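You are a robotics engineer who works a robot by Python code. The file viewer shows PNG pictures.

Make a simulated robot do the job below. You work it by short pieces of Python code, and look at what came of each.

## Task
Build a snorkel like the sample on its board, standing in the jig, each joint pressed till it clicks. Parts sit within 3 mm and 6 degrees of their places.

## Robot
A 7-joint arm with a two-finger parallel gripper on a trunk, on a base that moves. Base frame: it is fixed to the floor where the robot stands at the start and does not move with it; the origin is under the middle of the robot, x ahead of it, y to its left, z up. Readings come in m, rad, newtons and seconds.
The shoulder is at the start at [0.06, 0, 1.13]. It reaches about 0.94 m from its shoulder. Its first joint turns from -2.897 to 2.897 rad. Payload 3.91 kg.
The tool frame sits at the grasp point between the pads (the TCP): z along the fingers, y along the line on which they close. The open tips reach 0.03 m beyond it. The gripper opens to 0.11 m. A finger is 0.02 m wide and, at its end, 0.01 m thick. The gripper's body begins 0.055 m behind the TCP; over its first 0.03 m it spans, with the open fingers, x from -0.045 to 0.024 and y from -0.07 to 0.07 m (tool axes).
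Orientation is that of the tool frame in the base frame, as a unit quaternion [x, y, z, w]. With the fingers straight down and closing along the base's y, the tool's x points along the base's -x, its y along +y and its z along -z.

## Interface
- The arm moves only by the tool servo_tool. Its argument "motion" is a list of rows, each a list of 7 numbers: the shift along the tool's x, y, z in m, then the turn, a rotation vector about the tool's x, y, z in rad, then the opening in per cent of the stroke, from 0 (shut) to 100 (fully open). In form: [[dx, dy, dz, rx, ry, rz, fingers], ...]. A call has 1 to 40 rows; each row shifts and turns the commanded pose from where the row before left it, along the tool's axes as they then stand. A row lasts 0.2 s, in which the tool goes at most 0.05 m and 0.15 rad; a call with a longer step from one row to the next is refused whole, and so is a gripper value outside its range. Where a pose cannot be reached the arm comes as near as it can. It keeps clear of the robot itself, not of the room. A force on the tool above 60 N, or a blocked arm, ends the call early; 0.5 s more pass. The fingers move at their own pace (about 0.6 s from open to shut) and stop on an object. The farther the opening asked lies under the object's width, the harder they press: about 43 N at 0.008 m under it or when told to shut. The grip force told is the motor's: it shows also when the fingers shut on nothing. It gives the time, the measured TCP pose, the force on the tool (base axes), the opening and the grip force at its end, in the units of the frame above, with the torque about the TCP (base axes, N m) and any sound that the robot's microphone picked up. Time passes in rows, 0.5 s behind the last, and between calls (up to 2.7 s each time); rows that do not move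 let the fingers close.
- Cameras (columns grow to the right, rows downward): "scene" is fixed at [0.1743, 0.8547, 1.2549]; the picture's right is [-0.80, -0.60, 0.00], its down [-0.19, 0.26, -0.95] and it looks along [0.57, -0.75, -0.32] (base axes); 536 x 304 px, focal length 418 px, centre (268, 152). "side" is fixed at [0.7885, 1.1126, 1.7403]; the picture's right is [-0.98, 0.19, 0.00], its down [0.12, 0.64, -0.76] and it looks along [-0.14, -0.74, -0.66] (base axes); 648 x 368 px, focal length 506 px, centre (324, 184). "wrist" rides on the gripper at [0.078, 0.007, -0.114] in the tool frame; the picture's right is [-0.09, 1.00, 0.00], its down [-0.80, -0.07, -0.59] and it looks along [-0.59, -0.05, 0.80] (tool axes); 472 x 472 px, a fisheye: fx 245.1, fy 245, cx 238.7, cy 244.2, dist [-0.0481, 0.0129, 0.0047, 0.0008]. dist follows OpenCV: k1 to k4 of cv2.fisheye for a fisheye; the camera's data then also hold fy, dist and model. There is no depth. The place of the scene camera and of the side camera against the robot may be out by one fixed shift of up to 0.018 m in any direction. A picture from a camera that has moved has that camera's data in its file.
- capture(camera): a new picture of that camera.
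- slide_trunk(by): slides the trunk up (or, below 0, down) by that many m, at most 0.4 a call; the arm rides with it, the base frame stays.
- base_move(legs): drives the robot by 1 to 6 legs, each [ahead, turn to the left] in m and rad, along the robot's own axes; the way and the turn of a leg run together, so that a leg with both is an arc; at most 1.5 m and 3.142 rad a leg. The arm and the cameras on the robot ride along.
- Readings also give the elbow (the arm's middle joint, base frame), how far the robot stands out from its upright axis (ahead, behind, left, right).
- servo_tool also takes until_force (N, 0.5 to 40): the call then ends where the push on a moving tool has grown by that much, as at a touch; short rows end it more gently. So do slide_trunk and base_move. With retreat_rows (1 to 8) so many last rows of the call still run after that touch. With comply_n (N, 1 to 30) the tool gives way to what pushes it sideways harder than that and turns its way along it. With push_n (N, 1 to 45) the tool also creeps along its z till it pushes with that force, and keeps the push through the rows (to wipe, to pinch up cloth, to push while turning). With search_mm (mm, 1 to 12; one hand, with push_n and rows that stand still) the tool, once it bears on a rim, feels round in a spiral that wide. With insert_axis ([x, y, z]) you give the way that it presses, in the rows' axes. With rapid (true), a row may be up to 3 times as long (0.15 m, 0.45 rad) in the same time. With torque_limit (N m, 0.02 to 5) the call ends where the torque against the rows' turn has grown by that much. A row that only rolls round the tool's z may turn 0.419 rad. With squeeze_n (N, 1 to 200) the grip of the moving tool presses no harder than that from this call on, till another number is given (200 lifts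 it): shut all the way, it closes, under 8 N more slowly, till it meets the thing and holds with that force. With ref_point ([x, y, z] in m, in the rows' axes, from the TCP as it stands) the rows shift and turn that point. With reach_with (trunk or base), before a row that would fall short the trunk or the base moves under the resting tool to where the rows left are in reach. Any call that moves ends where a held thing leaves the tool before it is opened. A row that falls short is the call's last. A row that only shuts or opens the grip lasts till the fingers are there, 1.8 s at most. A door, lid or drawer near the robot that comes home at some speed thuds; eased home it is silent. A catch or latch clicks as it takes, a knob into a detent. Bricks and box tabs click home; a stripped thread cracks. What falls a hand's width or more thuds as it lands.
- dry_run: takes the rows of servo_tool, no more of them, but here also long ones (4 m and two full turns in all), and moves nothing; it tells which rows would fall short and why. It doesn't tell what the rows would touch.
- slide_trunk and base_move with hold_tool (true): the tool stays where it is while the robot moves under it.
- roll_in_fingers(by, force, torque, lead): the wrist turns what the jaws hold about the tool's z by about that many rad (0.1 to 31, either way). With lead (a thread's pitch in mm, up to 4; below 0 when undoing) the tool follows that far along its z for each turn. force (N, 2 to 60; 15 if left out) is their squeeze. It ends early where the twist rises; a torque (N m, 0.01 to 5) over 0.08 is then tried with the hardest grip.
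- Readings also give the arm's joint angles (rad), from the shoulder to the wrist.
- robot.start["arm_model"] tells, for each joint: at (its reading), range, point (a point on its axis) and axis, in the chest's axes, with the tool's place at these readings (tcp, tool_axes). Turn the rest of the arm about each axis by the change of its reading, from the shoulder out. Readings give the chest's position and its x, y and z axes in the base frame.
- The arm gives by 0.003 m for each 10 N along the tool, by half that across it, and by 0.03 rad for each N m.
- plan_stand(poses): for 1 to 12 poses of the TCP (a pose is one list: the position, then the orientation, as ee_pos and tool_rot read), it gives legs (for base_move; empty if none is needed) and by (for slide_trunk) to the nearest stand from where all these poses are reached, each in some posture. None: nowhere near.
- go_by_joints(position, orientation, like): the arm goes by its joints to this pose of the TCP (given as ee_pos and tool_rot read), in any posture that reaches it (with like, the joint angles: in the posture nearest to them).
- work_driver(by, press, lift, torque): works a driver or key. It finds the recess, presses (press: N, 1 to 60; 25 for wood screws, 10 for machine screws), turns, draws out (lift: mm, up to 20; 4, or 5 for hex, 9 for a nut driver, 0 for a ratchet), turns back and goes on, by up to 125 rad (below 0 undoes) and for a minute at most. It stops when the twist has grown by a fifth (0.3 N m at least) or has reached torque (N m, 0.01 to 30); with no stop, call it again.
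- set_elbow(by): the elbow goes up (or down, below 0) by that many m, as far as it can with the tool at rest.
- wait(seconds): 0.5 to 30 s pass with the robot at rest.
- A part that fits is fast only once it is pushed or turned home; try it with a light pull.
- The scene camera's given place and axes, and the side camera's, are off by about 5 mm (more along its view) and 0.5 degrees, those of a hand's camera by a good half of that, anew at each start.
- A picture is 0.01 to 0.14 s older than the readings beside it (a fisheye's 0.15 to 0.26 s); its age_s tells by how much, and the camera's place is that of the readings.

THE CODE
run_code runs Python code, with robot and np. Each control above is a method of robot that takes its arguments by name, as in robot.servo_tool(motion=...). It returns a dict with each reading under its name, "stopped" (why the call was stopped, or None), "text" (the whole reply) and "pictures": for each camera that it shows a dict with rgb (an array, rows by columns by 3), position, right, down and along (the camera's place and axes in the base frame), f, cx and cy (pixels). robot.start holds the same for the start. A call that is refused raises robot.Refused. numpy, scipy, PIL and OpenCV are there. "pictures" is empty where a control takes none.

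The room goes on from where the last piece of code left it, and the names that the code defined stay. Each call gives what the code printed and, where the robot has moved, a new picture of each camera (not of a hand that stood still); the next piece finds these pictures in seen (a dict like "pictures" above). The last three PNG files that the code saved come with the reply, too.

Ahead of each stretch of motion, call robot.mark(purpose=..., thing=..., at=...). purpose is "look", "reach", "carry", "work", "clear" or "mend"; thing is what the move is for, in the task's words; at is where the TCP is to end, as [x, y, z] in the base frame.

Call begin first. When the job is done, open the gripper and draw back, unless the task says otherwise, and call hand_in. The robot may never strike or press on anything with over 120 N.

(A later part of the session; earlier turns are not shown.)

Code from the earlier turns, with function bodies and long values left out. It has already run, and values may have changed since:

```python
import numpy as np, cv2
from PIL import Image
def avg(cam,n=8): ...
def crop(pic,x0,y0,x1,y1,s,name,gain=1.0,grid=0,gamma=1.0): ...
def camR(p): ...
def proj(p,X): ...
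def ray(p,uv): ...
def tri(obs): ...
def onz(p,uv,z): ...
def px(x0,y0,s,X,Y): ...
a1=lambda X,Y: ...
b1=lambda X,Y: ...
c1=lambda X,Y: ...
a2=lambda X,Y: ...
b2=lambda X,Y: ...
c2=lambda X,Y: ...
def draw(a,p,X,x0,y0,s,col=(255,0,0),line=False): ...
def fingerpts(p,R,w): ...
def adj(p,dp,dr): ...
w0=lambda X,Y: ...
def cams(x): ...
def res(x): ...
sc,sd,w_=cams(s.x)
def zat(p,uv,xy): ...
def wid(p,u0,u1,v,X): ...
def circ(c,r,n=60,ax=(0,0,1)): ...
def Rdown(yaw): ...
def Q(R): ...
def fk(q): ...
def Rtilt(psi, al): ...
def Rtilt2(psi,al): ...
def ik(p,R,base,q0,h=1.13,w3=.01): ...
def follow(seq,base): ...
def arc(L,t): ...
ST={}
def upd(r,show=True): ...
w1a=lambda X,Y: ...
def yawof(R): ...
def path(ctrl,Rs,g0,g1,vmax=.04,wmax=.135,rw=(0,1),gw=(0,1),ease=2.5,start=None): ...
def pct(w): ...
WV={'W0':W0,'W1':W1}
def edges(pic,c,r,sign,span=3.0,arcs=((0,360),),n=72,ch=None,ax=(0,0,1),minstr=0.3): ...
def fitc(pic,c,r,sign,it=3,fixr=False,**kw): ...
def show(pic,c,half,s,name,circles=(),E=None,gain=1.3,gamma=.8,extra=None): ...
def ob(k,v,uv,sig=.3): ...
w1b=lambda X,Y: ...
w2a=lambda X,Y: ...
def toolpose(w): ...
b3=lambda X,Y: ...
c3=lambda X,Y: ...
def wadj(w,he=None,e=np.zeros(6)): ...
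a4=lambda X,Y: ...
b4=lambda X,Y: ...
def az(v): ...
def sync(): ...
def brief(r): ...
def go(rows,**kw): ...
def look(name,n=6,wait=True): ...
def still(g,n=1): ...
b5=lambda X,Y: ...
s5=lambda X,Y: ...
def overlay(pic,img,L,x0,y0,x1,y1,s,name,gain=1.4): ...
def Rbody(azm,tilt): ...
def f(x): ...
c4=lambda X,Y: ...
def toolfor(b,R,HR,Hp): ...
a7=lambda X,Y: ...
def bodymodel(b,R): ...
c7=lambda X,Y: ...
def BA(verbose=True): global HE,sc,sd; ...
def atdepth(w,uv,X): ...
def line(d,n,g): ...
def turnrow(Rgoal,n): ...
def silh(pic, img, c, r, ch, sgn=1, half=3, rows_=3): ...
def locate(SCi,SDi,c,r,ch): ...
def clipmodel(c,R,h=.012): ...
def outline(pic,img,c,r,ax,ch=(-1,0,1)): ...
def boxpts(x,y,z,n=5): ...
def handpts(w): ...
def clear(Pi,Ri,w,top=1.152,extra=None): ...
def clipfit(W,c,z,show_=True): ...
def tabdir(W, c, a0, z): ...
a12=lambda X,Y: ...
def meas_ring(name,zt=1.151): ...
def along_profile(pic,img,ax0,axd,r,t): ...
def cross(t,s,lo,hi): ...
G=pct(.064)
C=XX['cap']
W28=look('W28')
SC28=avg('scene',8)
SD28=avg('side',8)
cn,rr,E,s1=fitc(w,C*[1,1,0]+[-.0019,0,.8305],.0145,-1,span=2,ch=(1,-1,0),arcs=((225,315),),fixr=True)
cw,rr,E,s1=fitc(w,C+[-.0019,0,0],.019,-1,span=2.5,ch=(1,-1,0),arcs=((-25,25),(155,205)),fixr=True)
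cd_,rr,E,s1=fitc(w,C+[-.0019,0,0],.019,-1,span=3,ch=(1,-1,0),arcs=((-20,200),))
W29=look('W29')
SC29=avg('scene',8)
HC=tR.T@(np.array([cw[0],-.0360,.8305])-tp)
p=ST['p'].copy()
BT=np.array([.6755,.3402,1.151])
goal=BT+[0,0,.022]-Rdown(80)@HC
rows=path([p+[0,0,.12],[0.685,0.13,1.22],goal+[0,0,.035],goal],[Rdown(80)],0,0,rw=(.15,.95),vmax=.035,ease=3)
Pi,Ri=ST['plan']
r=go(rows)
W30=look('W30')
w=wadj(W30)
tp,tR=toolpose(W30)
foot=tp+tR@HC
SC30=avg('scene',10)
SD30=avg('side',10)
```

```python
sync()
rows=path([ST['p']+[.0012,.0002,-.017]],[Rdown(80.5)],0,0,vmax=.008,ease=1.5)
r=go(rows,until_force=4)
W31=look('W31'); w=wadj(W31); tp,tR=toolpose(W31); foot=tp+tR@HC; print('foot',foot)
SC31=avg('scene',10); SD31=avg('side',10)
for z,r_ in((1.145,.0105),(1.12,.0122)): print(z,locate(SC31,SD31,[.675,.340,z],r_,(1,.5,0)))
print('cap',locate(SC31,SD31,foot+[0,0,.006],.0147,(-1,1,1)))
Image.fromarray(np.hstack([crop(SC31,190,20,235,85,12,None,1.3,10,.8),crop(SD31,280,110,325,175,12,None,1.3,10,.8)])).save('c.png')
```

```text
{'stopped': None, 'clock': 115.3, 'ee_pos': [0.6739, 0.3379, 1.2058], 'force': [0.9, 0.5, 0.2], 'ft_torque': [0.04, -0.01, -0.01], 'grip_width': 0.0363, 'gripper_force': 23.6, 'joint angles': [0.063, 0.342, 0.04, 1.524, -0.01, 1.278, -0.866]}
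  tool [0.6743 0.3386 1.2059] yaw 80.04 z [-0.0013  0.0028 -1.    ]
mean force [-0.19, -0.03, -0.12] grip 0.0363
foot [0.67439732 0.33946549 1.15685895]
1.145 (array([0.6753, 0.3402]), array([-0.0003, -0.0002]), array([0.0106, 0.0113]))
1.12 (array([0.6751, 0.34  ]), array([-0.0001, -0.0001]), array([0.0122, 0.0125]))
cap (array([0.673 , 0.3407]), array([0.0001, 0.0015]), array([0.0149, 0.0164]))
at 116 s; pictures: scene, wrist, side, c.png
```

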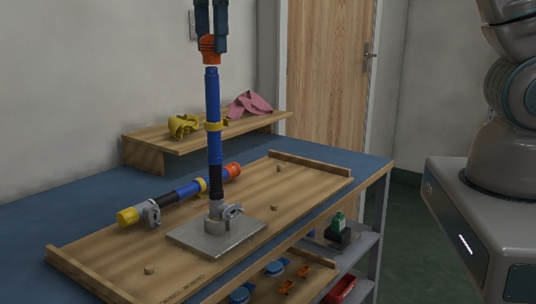

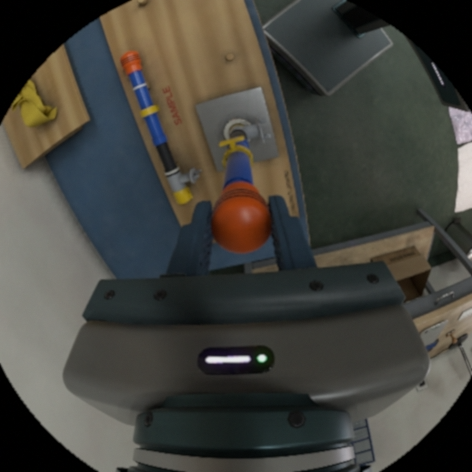

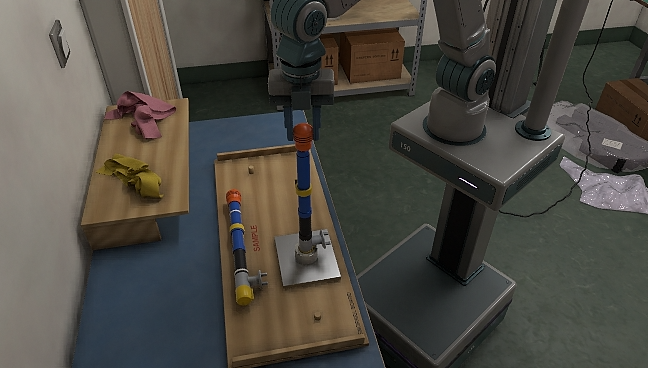

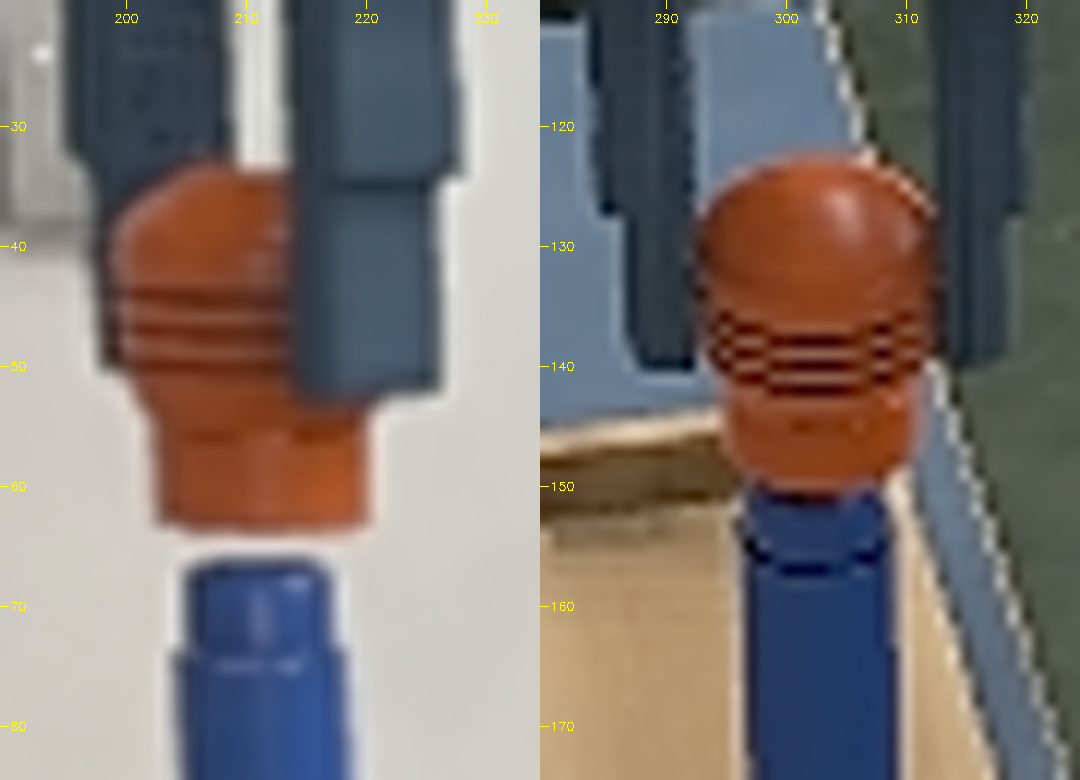

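```python
robot.mark(purpose='work',thing='snorkel orange top',at=(ST['p']-[0,0,.018]).tolist())
rows=line([.0007,.0005,-.002],1,0)+line([0,0,-.023],8,0)
r=go(rows,until_force=15,comply_n=3,squeeze_n=32)
print('foot',ST['p']+ST['R']@HC)
SC32=avg('scene',10); SD32=avg('side',10)
Image.fromarray(np.hstack([crop(SC32,190,30,235,95,12,None,1.3,10,.8),crop(SD32,280,115,325,180,12,None,1.3,10,.8)])).save('c.png')
```

```text
{'stopped': "stopped in row 9: the force on the tool changed by as much as was asked; the commanded pose now lies on the row's line, as far along as the tool got", 'clock': 118.3, 'ee_pos': [0.674, 0.3384, 1.1883], 'force': [0.4, -0.6, 0.6], 'ft_torque': [0.01, 0.03, 0.0], 'grip_width': 0.0363, 'gripper_force': 23.2, 'joint angles': [0.063, 0.354, 0.042, 1.555, -0.01, 1.232, -0.864]}
  >> heard: snap
  >> stopped in row 9: the force on the tool changed by as much as was asked; the commanded pose now lies on the row's line, as far along as the tool got
  tool [0.6736 0.3405 1.1878] yaw 80.04 z [-0.0016  0.0032 -1.    ]
foot [0.67339715 0.3414909  1.13855895]
at 118 s; pictures: scene, wrist, side, c.png
```

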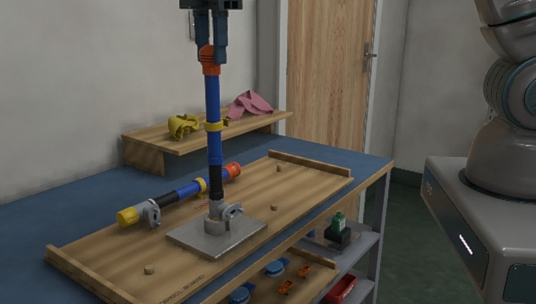

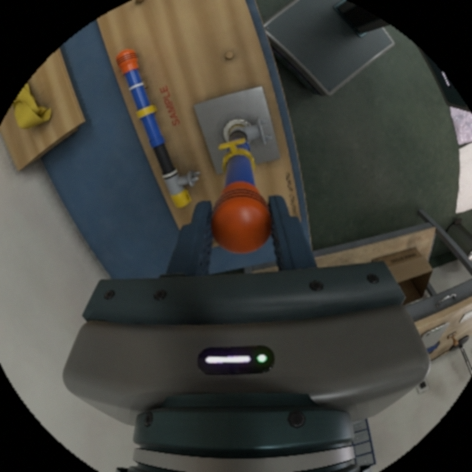

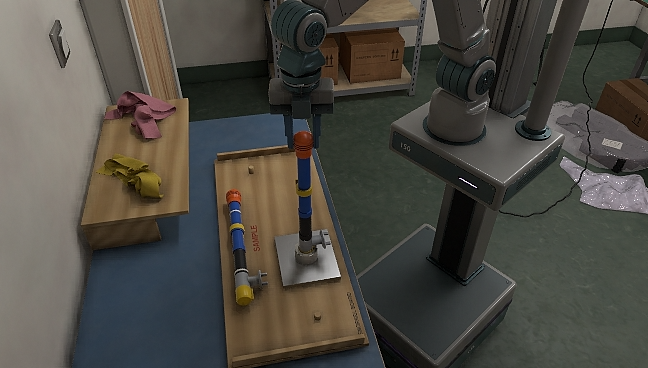

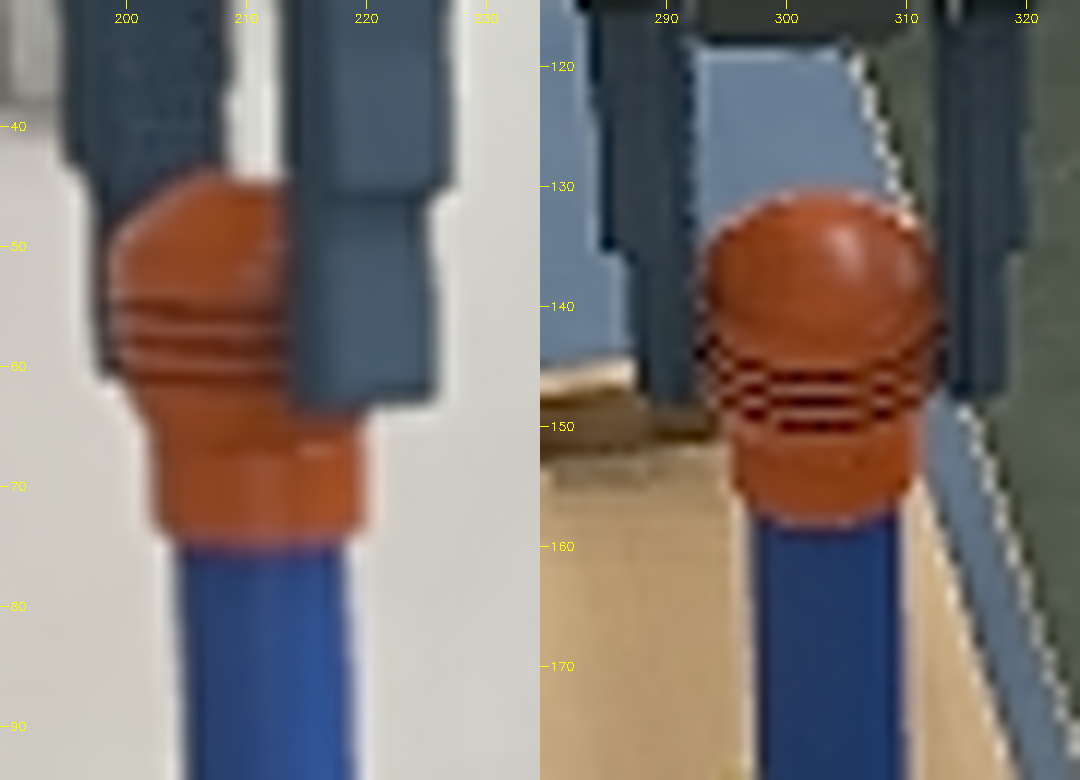

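```python
r=go(line([0,0,.005],3,0))
W33=look('W33'); SC33=avg('scene',10); print('foot',ST['p']+ST['R']@HC)
Image.fromarray(np.hstack([crop(SC32,190,38,250,240,6,None,1.3,10,.8),crop(SC33,190,38,250,240,6,None,1.3,10,.8)])).save('c.png')
w=wadj(W33); dz=ST['p'][2]-1.1878
print('tab',tabdir(W33,[.6745,.3405],-90,1.0565+dz))
a=crop(W33,205,108,285,178,14,None,1.3,10,.8)
for l in clipmodel(np.array([.6745,.3405,1.0495+dz]),Rbody(-90,0),.014)[2:]: draw(a,w,l,205,108,14,(255,0,0),True)
for l in bodymodel(np.array([.675,.340,.8406+dz]),Rbody(180,0))[5:]: draw(a,w,l,205,108,14,(255,0,0),True)
Image.fromarray(a).save('a.png')
```

```text
{'stopped': None, 'clock': 119.4, 'ee_pos': [0.6747, 0.3385, 1.1936], 'force': [-0.3, 0.2, -2.2], 'ft_torque': [0.03, 0.1, -0.02], 'grip_width': 0.0363, 'gripper_force': 23.2, 'joint angles': [0.065, 0.353, 0.042, 1.543, -0.009, 1.246, -0.866]}
  tool [0.675  0.3407 1.1924] yaw 80.06 z [-0.0018  0.0028 -1.    ]
mean force [-0.26, -0.43, -1.35] grip 0.0363
foot [0.67480865 0.34171377 1.14301165]
tab (np.float64(-88.61377742045462), np.float64(-86.15768795963302), np.float64(0.026792869130767567))
at 120 s; pictures: scene, wrist, side, c.png, a.png
```

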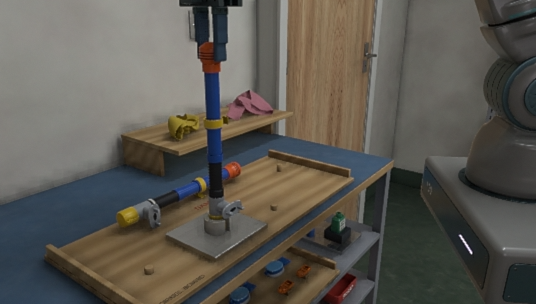

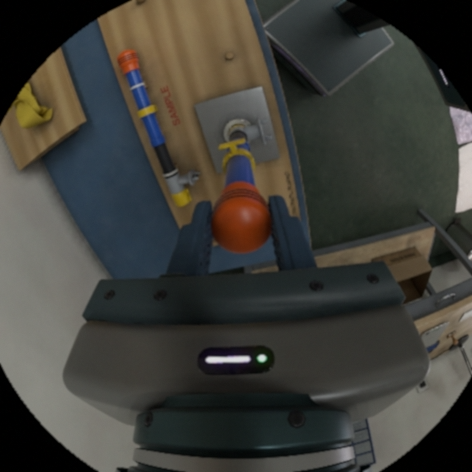

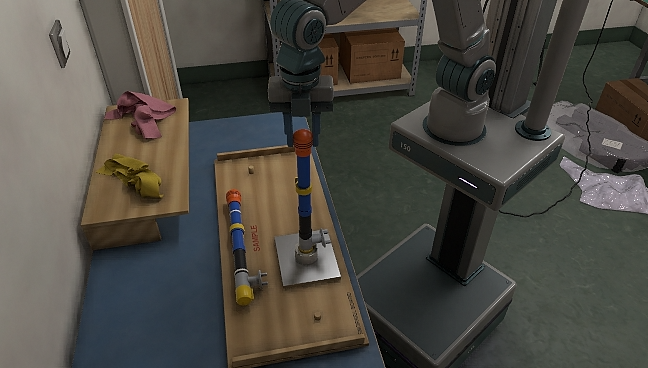

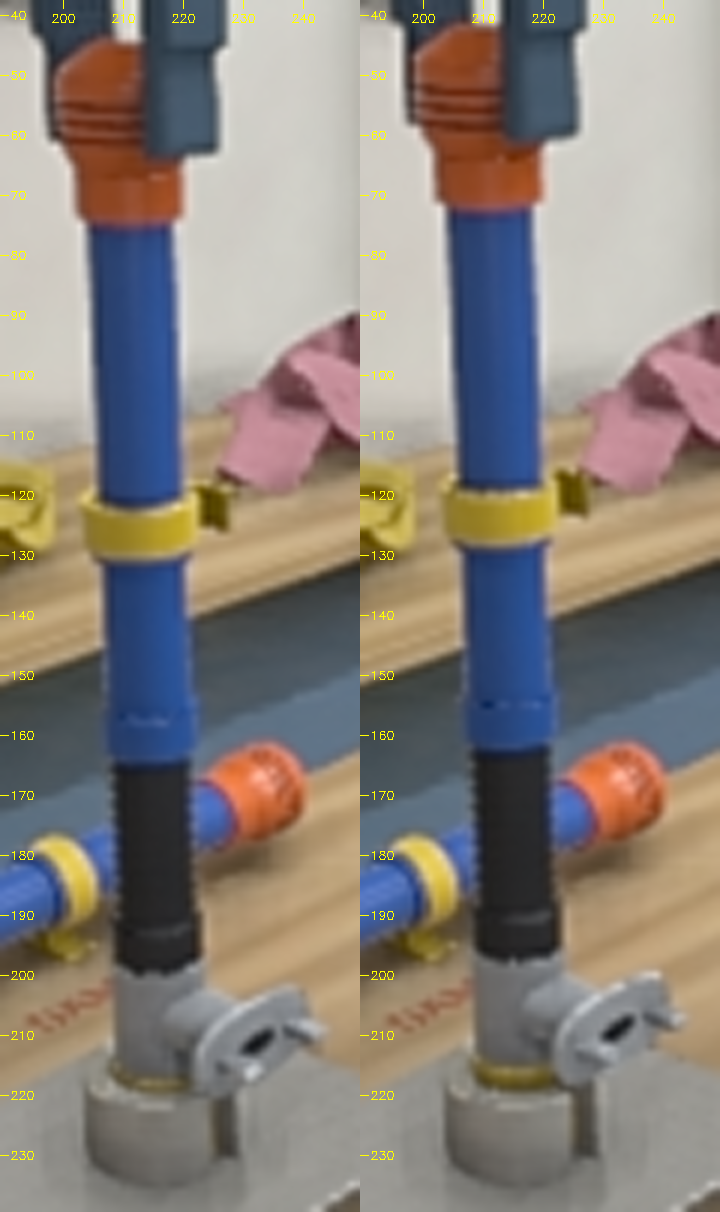

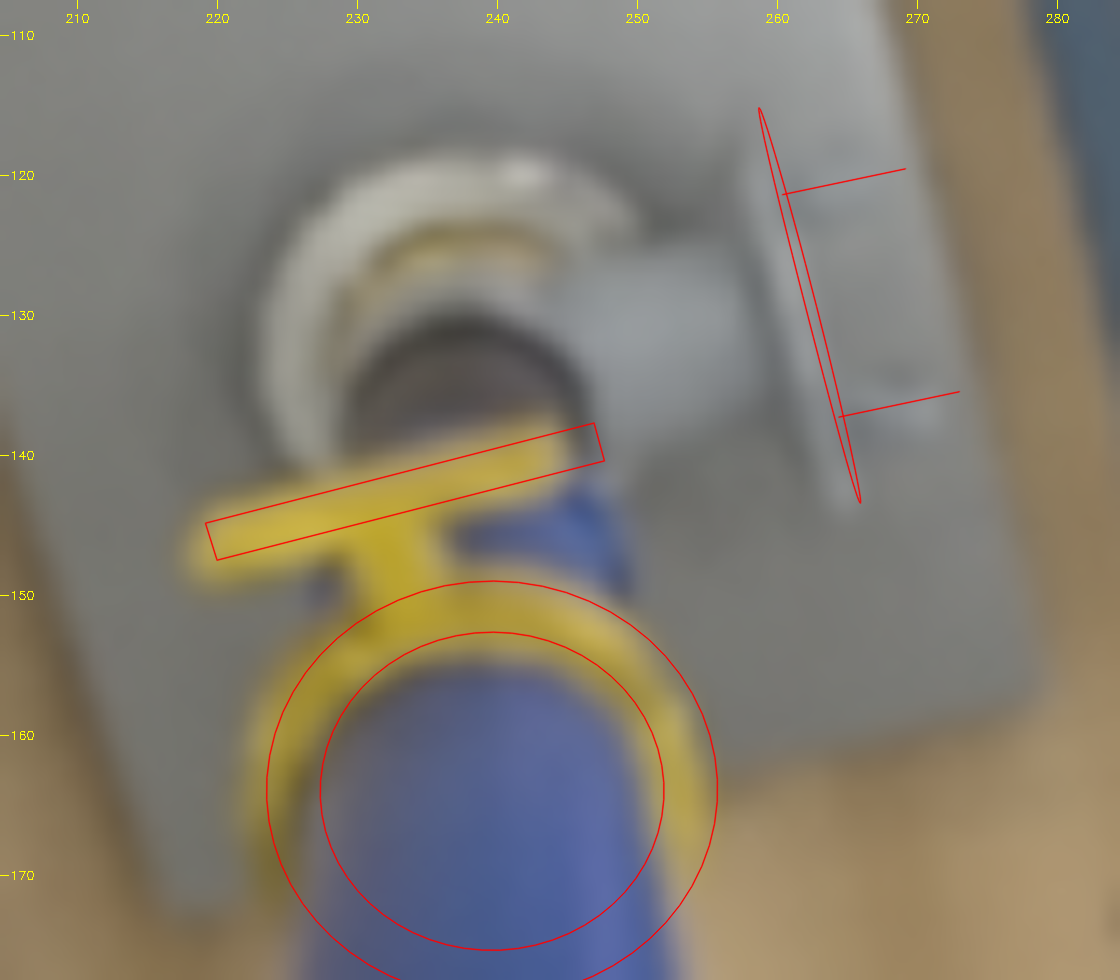

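```python
r=go(line([0,0,-.008],4,0),until_force=4)
print('foot',ST['p']+ST['R']@HC)
p=ST['p'].copy(); G=pct(.08)
robot.mark(purpose='clear',thing='snorkel',at=[0.57,0.28,1.27])
rows=path([p+[0,0,.085],[0.57,0.28,1.27]],[ST['R']],G,G,vmax=.035)
print(clear(*ST['plan'],.08,top=1.192))
r=go(still(G)+rows)
W34=look('W34')
SC34=avg('scene',12); SD34=avg('side',12)
Image.fromarray(np.hstack([crop(SC34,180,35,260,245,5,None,1.3,10,.8),crop(SD34,205,120,350,330,5,None,1.3,10,.8)])).save('c.png')
for z,r_,ch in((1.145,.0147,(-1,1,1)),(1.12,.0122,(1,.5,0)),(1.08,.0122,(1,.5,0)),(1.01,.0122,(1,.5,0)),(.94,.012,(1,1,1))): print(z,locate(SC34,SD34,[.675,.340,z],r_,ch))
t=np.arange(0.85,1.2,.0002); o=np.array([.6752,.340,0]); up=np.array([0,0,1.])
c=along_profile(sc,SC34,o,up,.0138,t); c17=along_profile(sc,SC34,o,up,.017,t)
zb=[cross(t,c.sum(1),.90,.914),cross(t,c[:,2]-c[:,0],.972,.986),cross(t,c17[:,0]+c17[:,1]-2*c17[:,2],1.037,1.05),cross(t,c[:,2]-c[:,0],1.13,1.148)]
print('built',np.round(zb,4),np.round(np.array(zb)-zb[1],4))
t=np.arange(0.10,0.47,.0002)
for v in('W12','W16','W24'):
    pic=wadj(WV[v]); o=np.array([.8261,0,.8595]); ad=np.array([0,1.,0]); c=along_profile(pic,WV[v],o,ad,.0138,t); c17=along_profile(pic,WV[v],o,ad,.017,t)
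    ys=[cross(t,c[:,2]-c[:,0],.305,.322),cross(t,c17[:,0]+c17[:,1]-2*c17[:,2],.2425,.255),cross(t,c[:,2]-c[:,0],.147,.163)]
    print('sample',v,np.round(ys[0]-np.array(ys),4))
```

```text
{'stopped': "stopped in row 4: the force on the tool changed by as much as was asked; the commanded pose now lies on the row's line, as far along as the tool got", 'clock': 121.4, 'ee_pos': [0.6732, 0.3386, 1.1886], 'force': [0.0, -0.2, 2.1], 'ft_torque': [0.03, 0.01, -0.02], 'grip_width': 0.0363, 'gripper_force': 23.3, 'joint angles': [0.063, 0.354, 0.042, 1.555, -0.01, 1.234, -0.864]}
  >> stopped in row 4: the force on the tool changed by as much as was asked; the commanded pose now lies on the row's line, as far along as the tool got
  tool [0.6739 0.3404 1.1879] yaw 80.06 z [-5.0e-04  1.5e-03 -1.0e+00]
foot [0.67373963 0.34131802 1.13864658]
[(26, 328), (26, 334), (24, 352), (21, 377), (35, 396), (49, 406), (65, 410), (78, 410), (83, 410)]
{'stopped': None, 'clock': 123.9, 'ee_pos': [0.5705, 0.2783, 1.2697], 'force': [-0.3, -0.2, -0.1], 'ft_torque': [0.0, 0.02, -0.02], 'grip_width': 0.08, 'gripper_force': 0.0, 'joint angles': [0.073, 0.005, 0.042, 1.775, 0.005, 1.361, -0.876]}
  tool [0.5711 0.28   1.2692] yaw 80.04 z [-0.0025  0.0024 -1.    ]
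mean force [-0.22, -0.04, 0.33] grip 0.08
1.145 (array([0.6754, 0.34  ]), array([-0.0003, -0.0004]), array([0.0153, 0.0148]))
1.12 (array([0.6752, 0.3403]), array([-0.0003, -0.0002]), array([0.0121, 0.0125]))
1.08 (array([0.6758, 0.3398]), array([-0.0004, -0.0008]), array([0.012 , 0.0127]))
1.01 (array([0.6757, 0.3388]), array([ 0.0003, -0.0009]), array([0.0128, 0.0121]))
0.94 (array([0.6763, 0.3399]), array([-0.0008, -0.0013]), array([0.0116, 0.0129]))
built [0.91   0.9783 1.0431 1.1386] [-0.0683  0.      0.0648  0.1603]
sample W12 [0.     0.0638 0.159 ]
sample W16 [0.    0.064 0.159]
sample W24 [0.     0.064  0.1592]
at 124 s; pictures: scene, wrist, side, c.png
```

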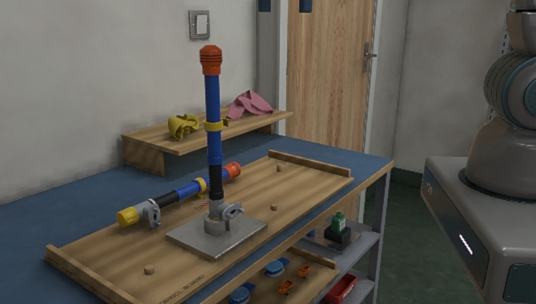

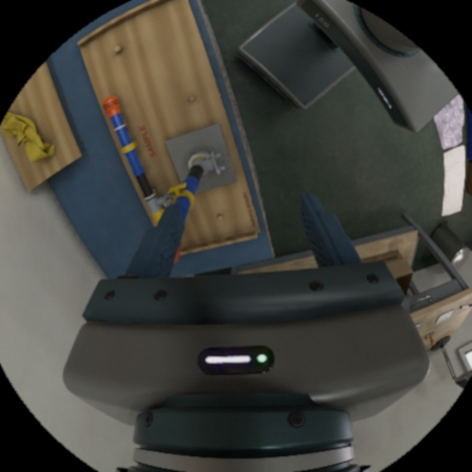

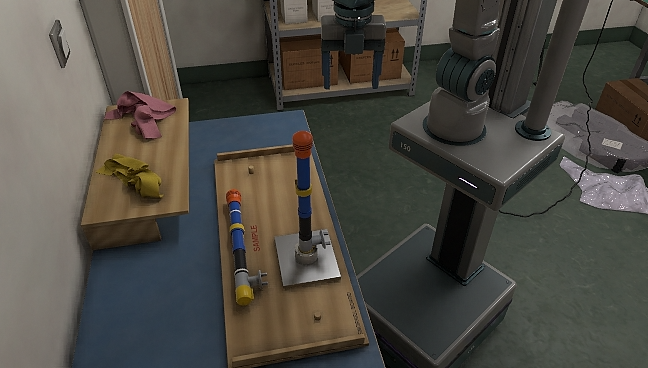

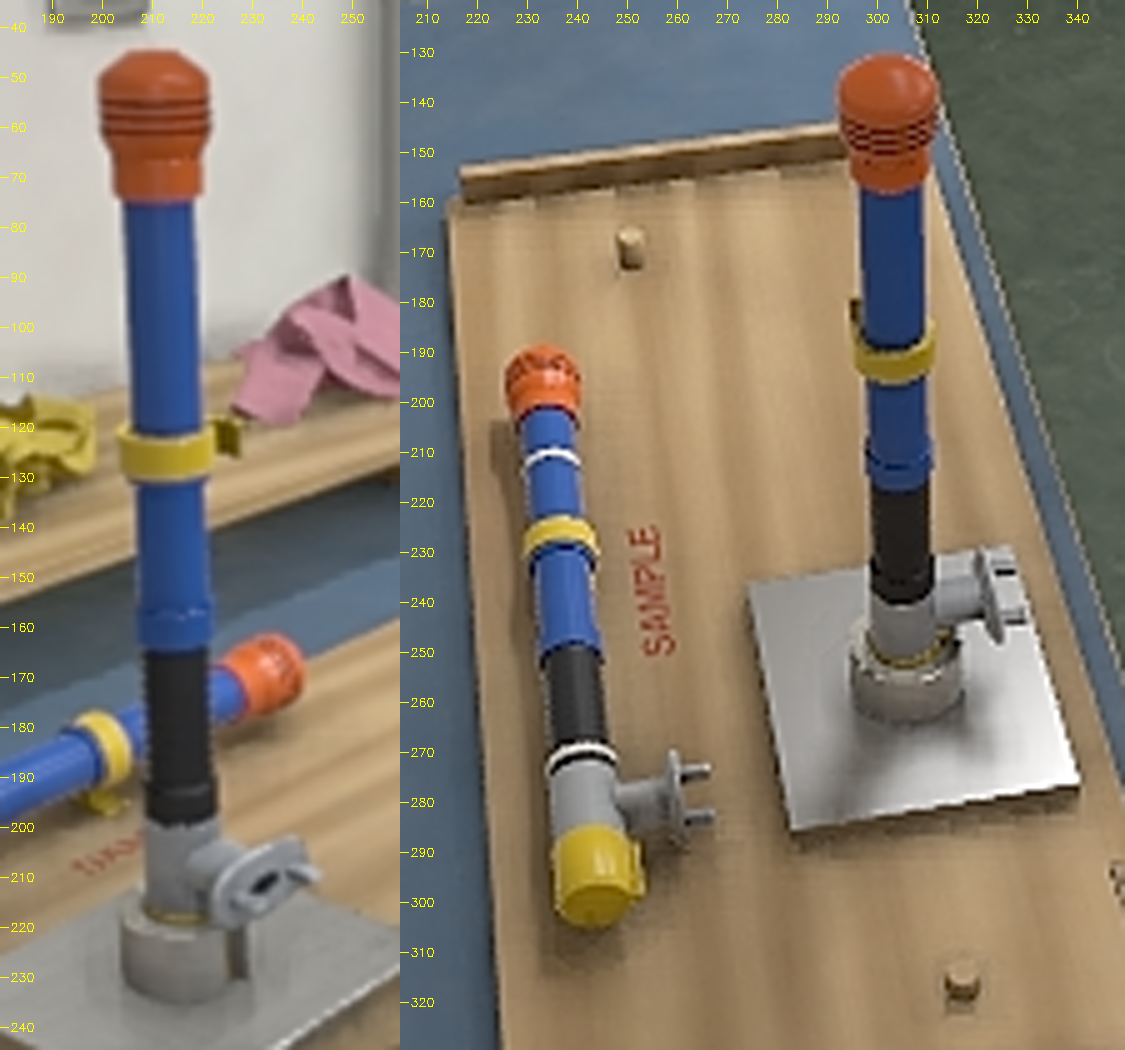

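```python
w=wadj(W34)
print('tab',tabdir(W34,[.6755,.340],-90,1.057))
a=crop(W34,150,140,240,220,12,None,1.3,10,.8)
for l in clipmodel(np.array([.6755,.340,1.050]),Rbody(-90,0),.014)[2:]: draw(a,w,l,150,140,12,(255,0,0),True)
for l in bodymodel(np.array([.675,.340,.8406]),Rbody(180,0))[5:]: draw(a,w,l,150,140,12,(255,0,0),True)
Image.fromarray(a).save('a.png')
```

```text
tab (np.float64(-88.1415863104683), np.float64(-92.88770744899246), np.float64(0.02937106124963671))
at 124 s; pictures: a.png
```

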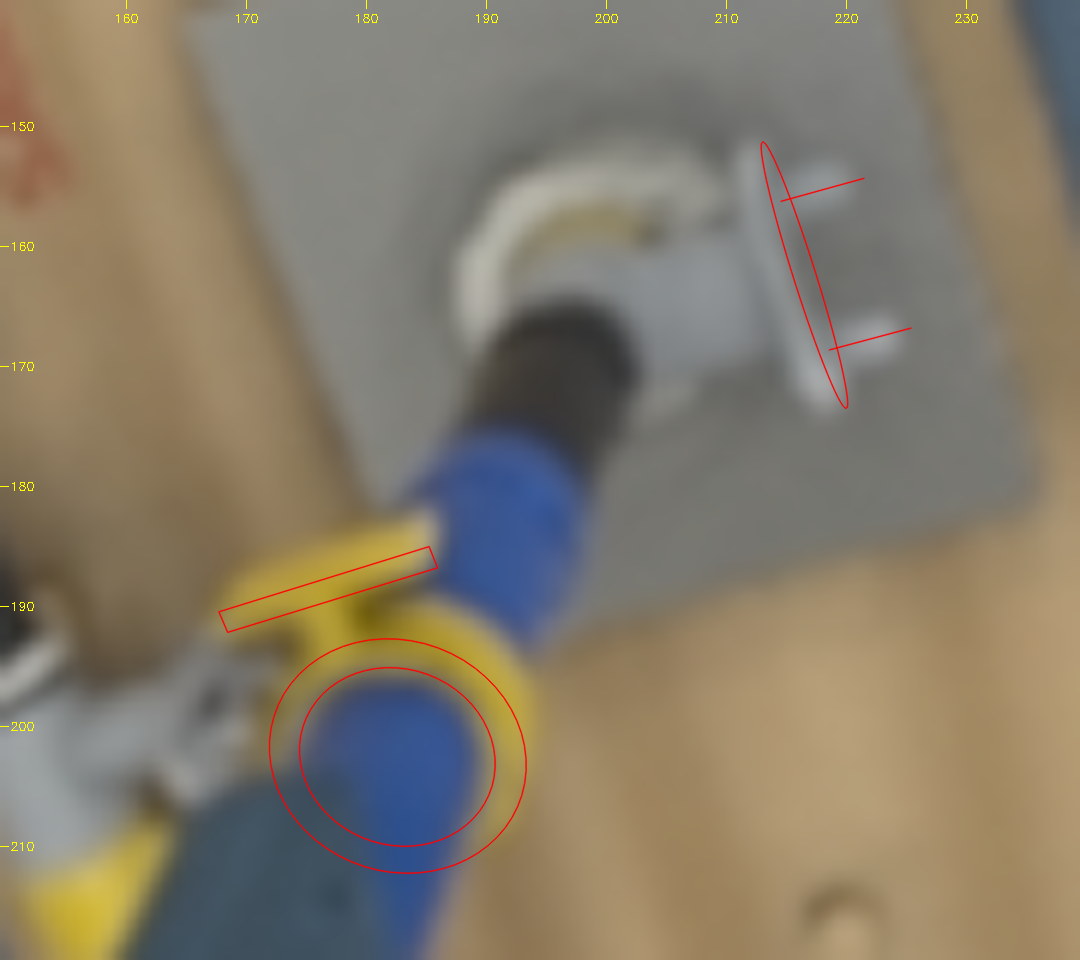

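Request:
hand_in()

```text
Handed in.
```

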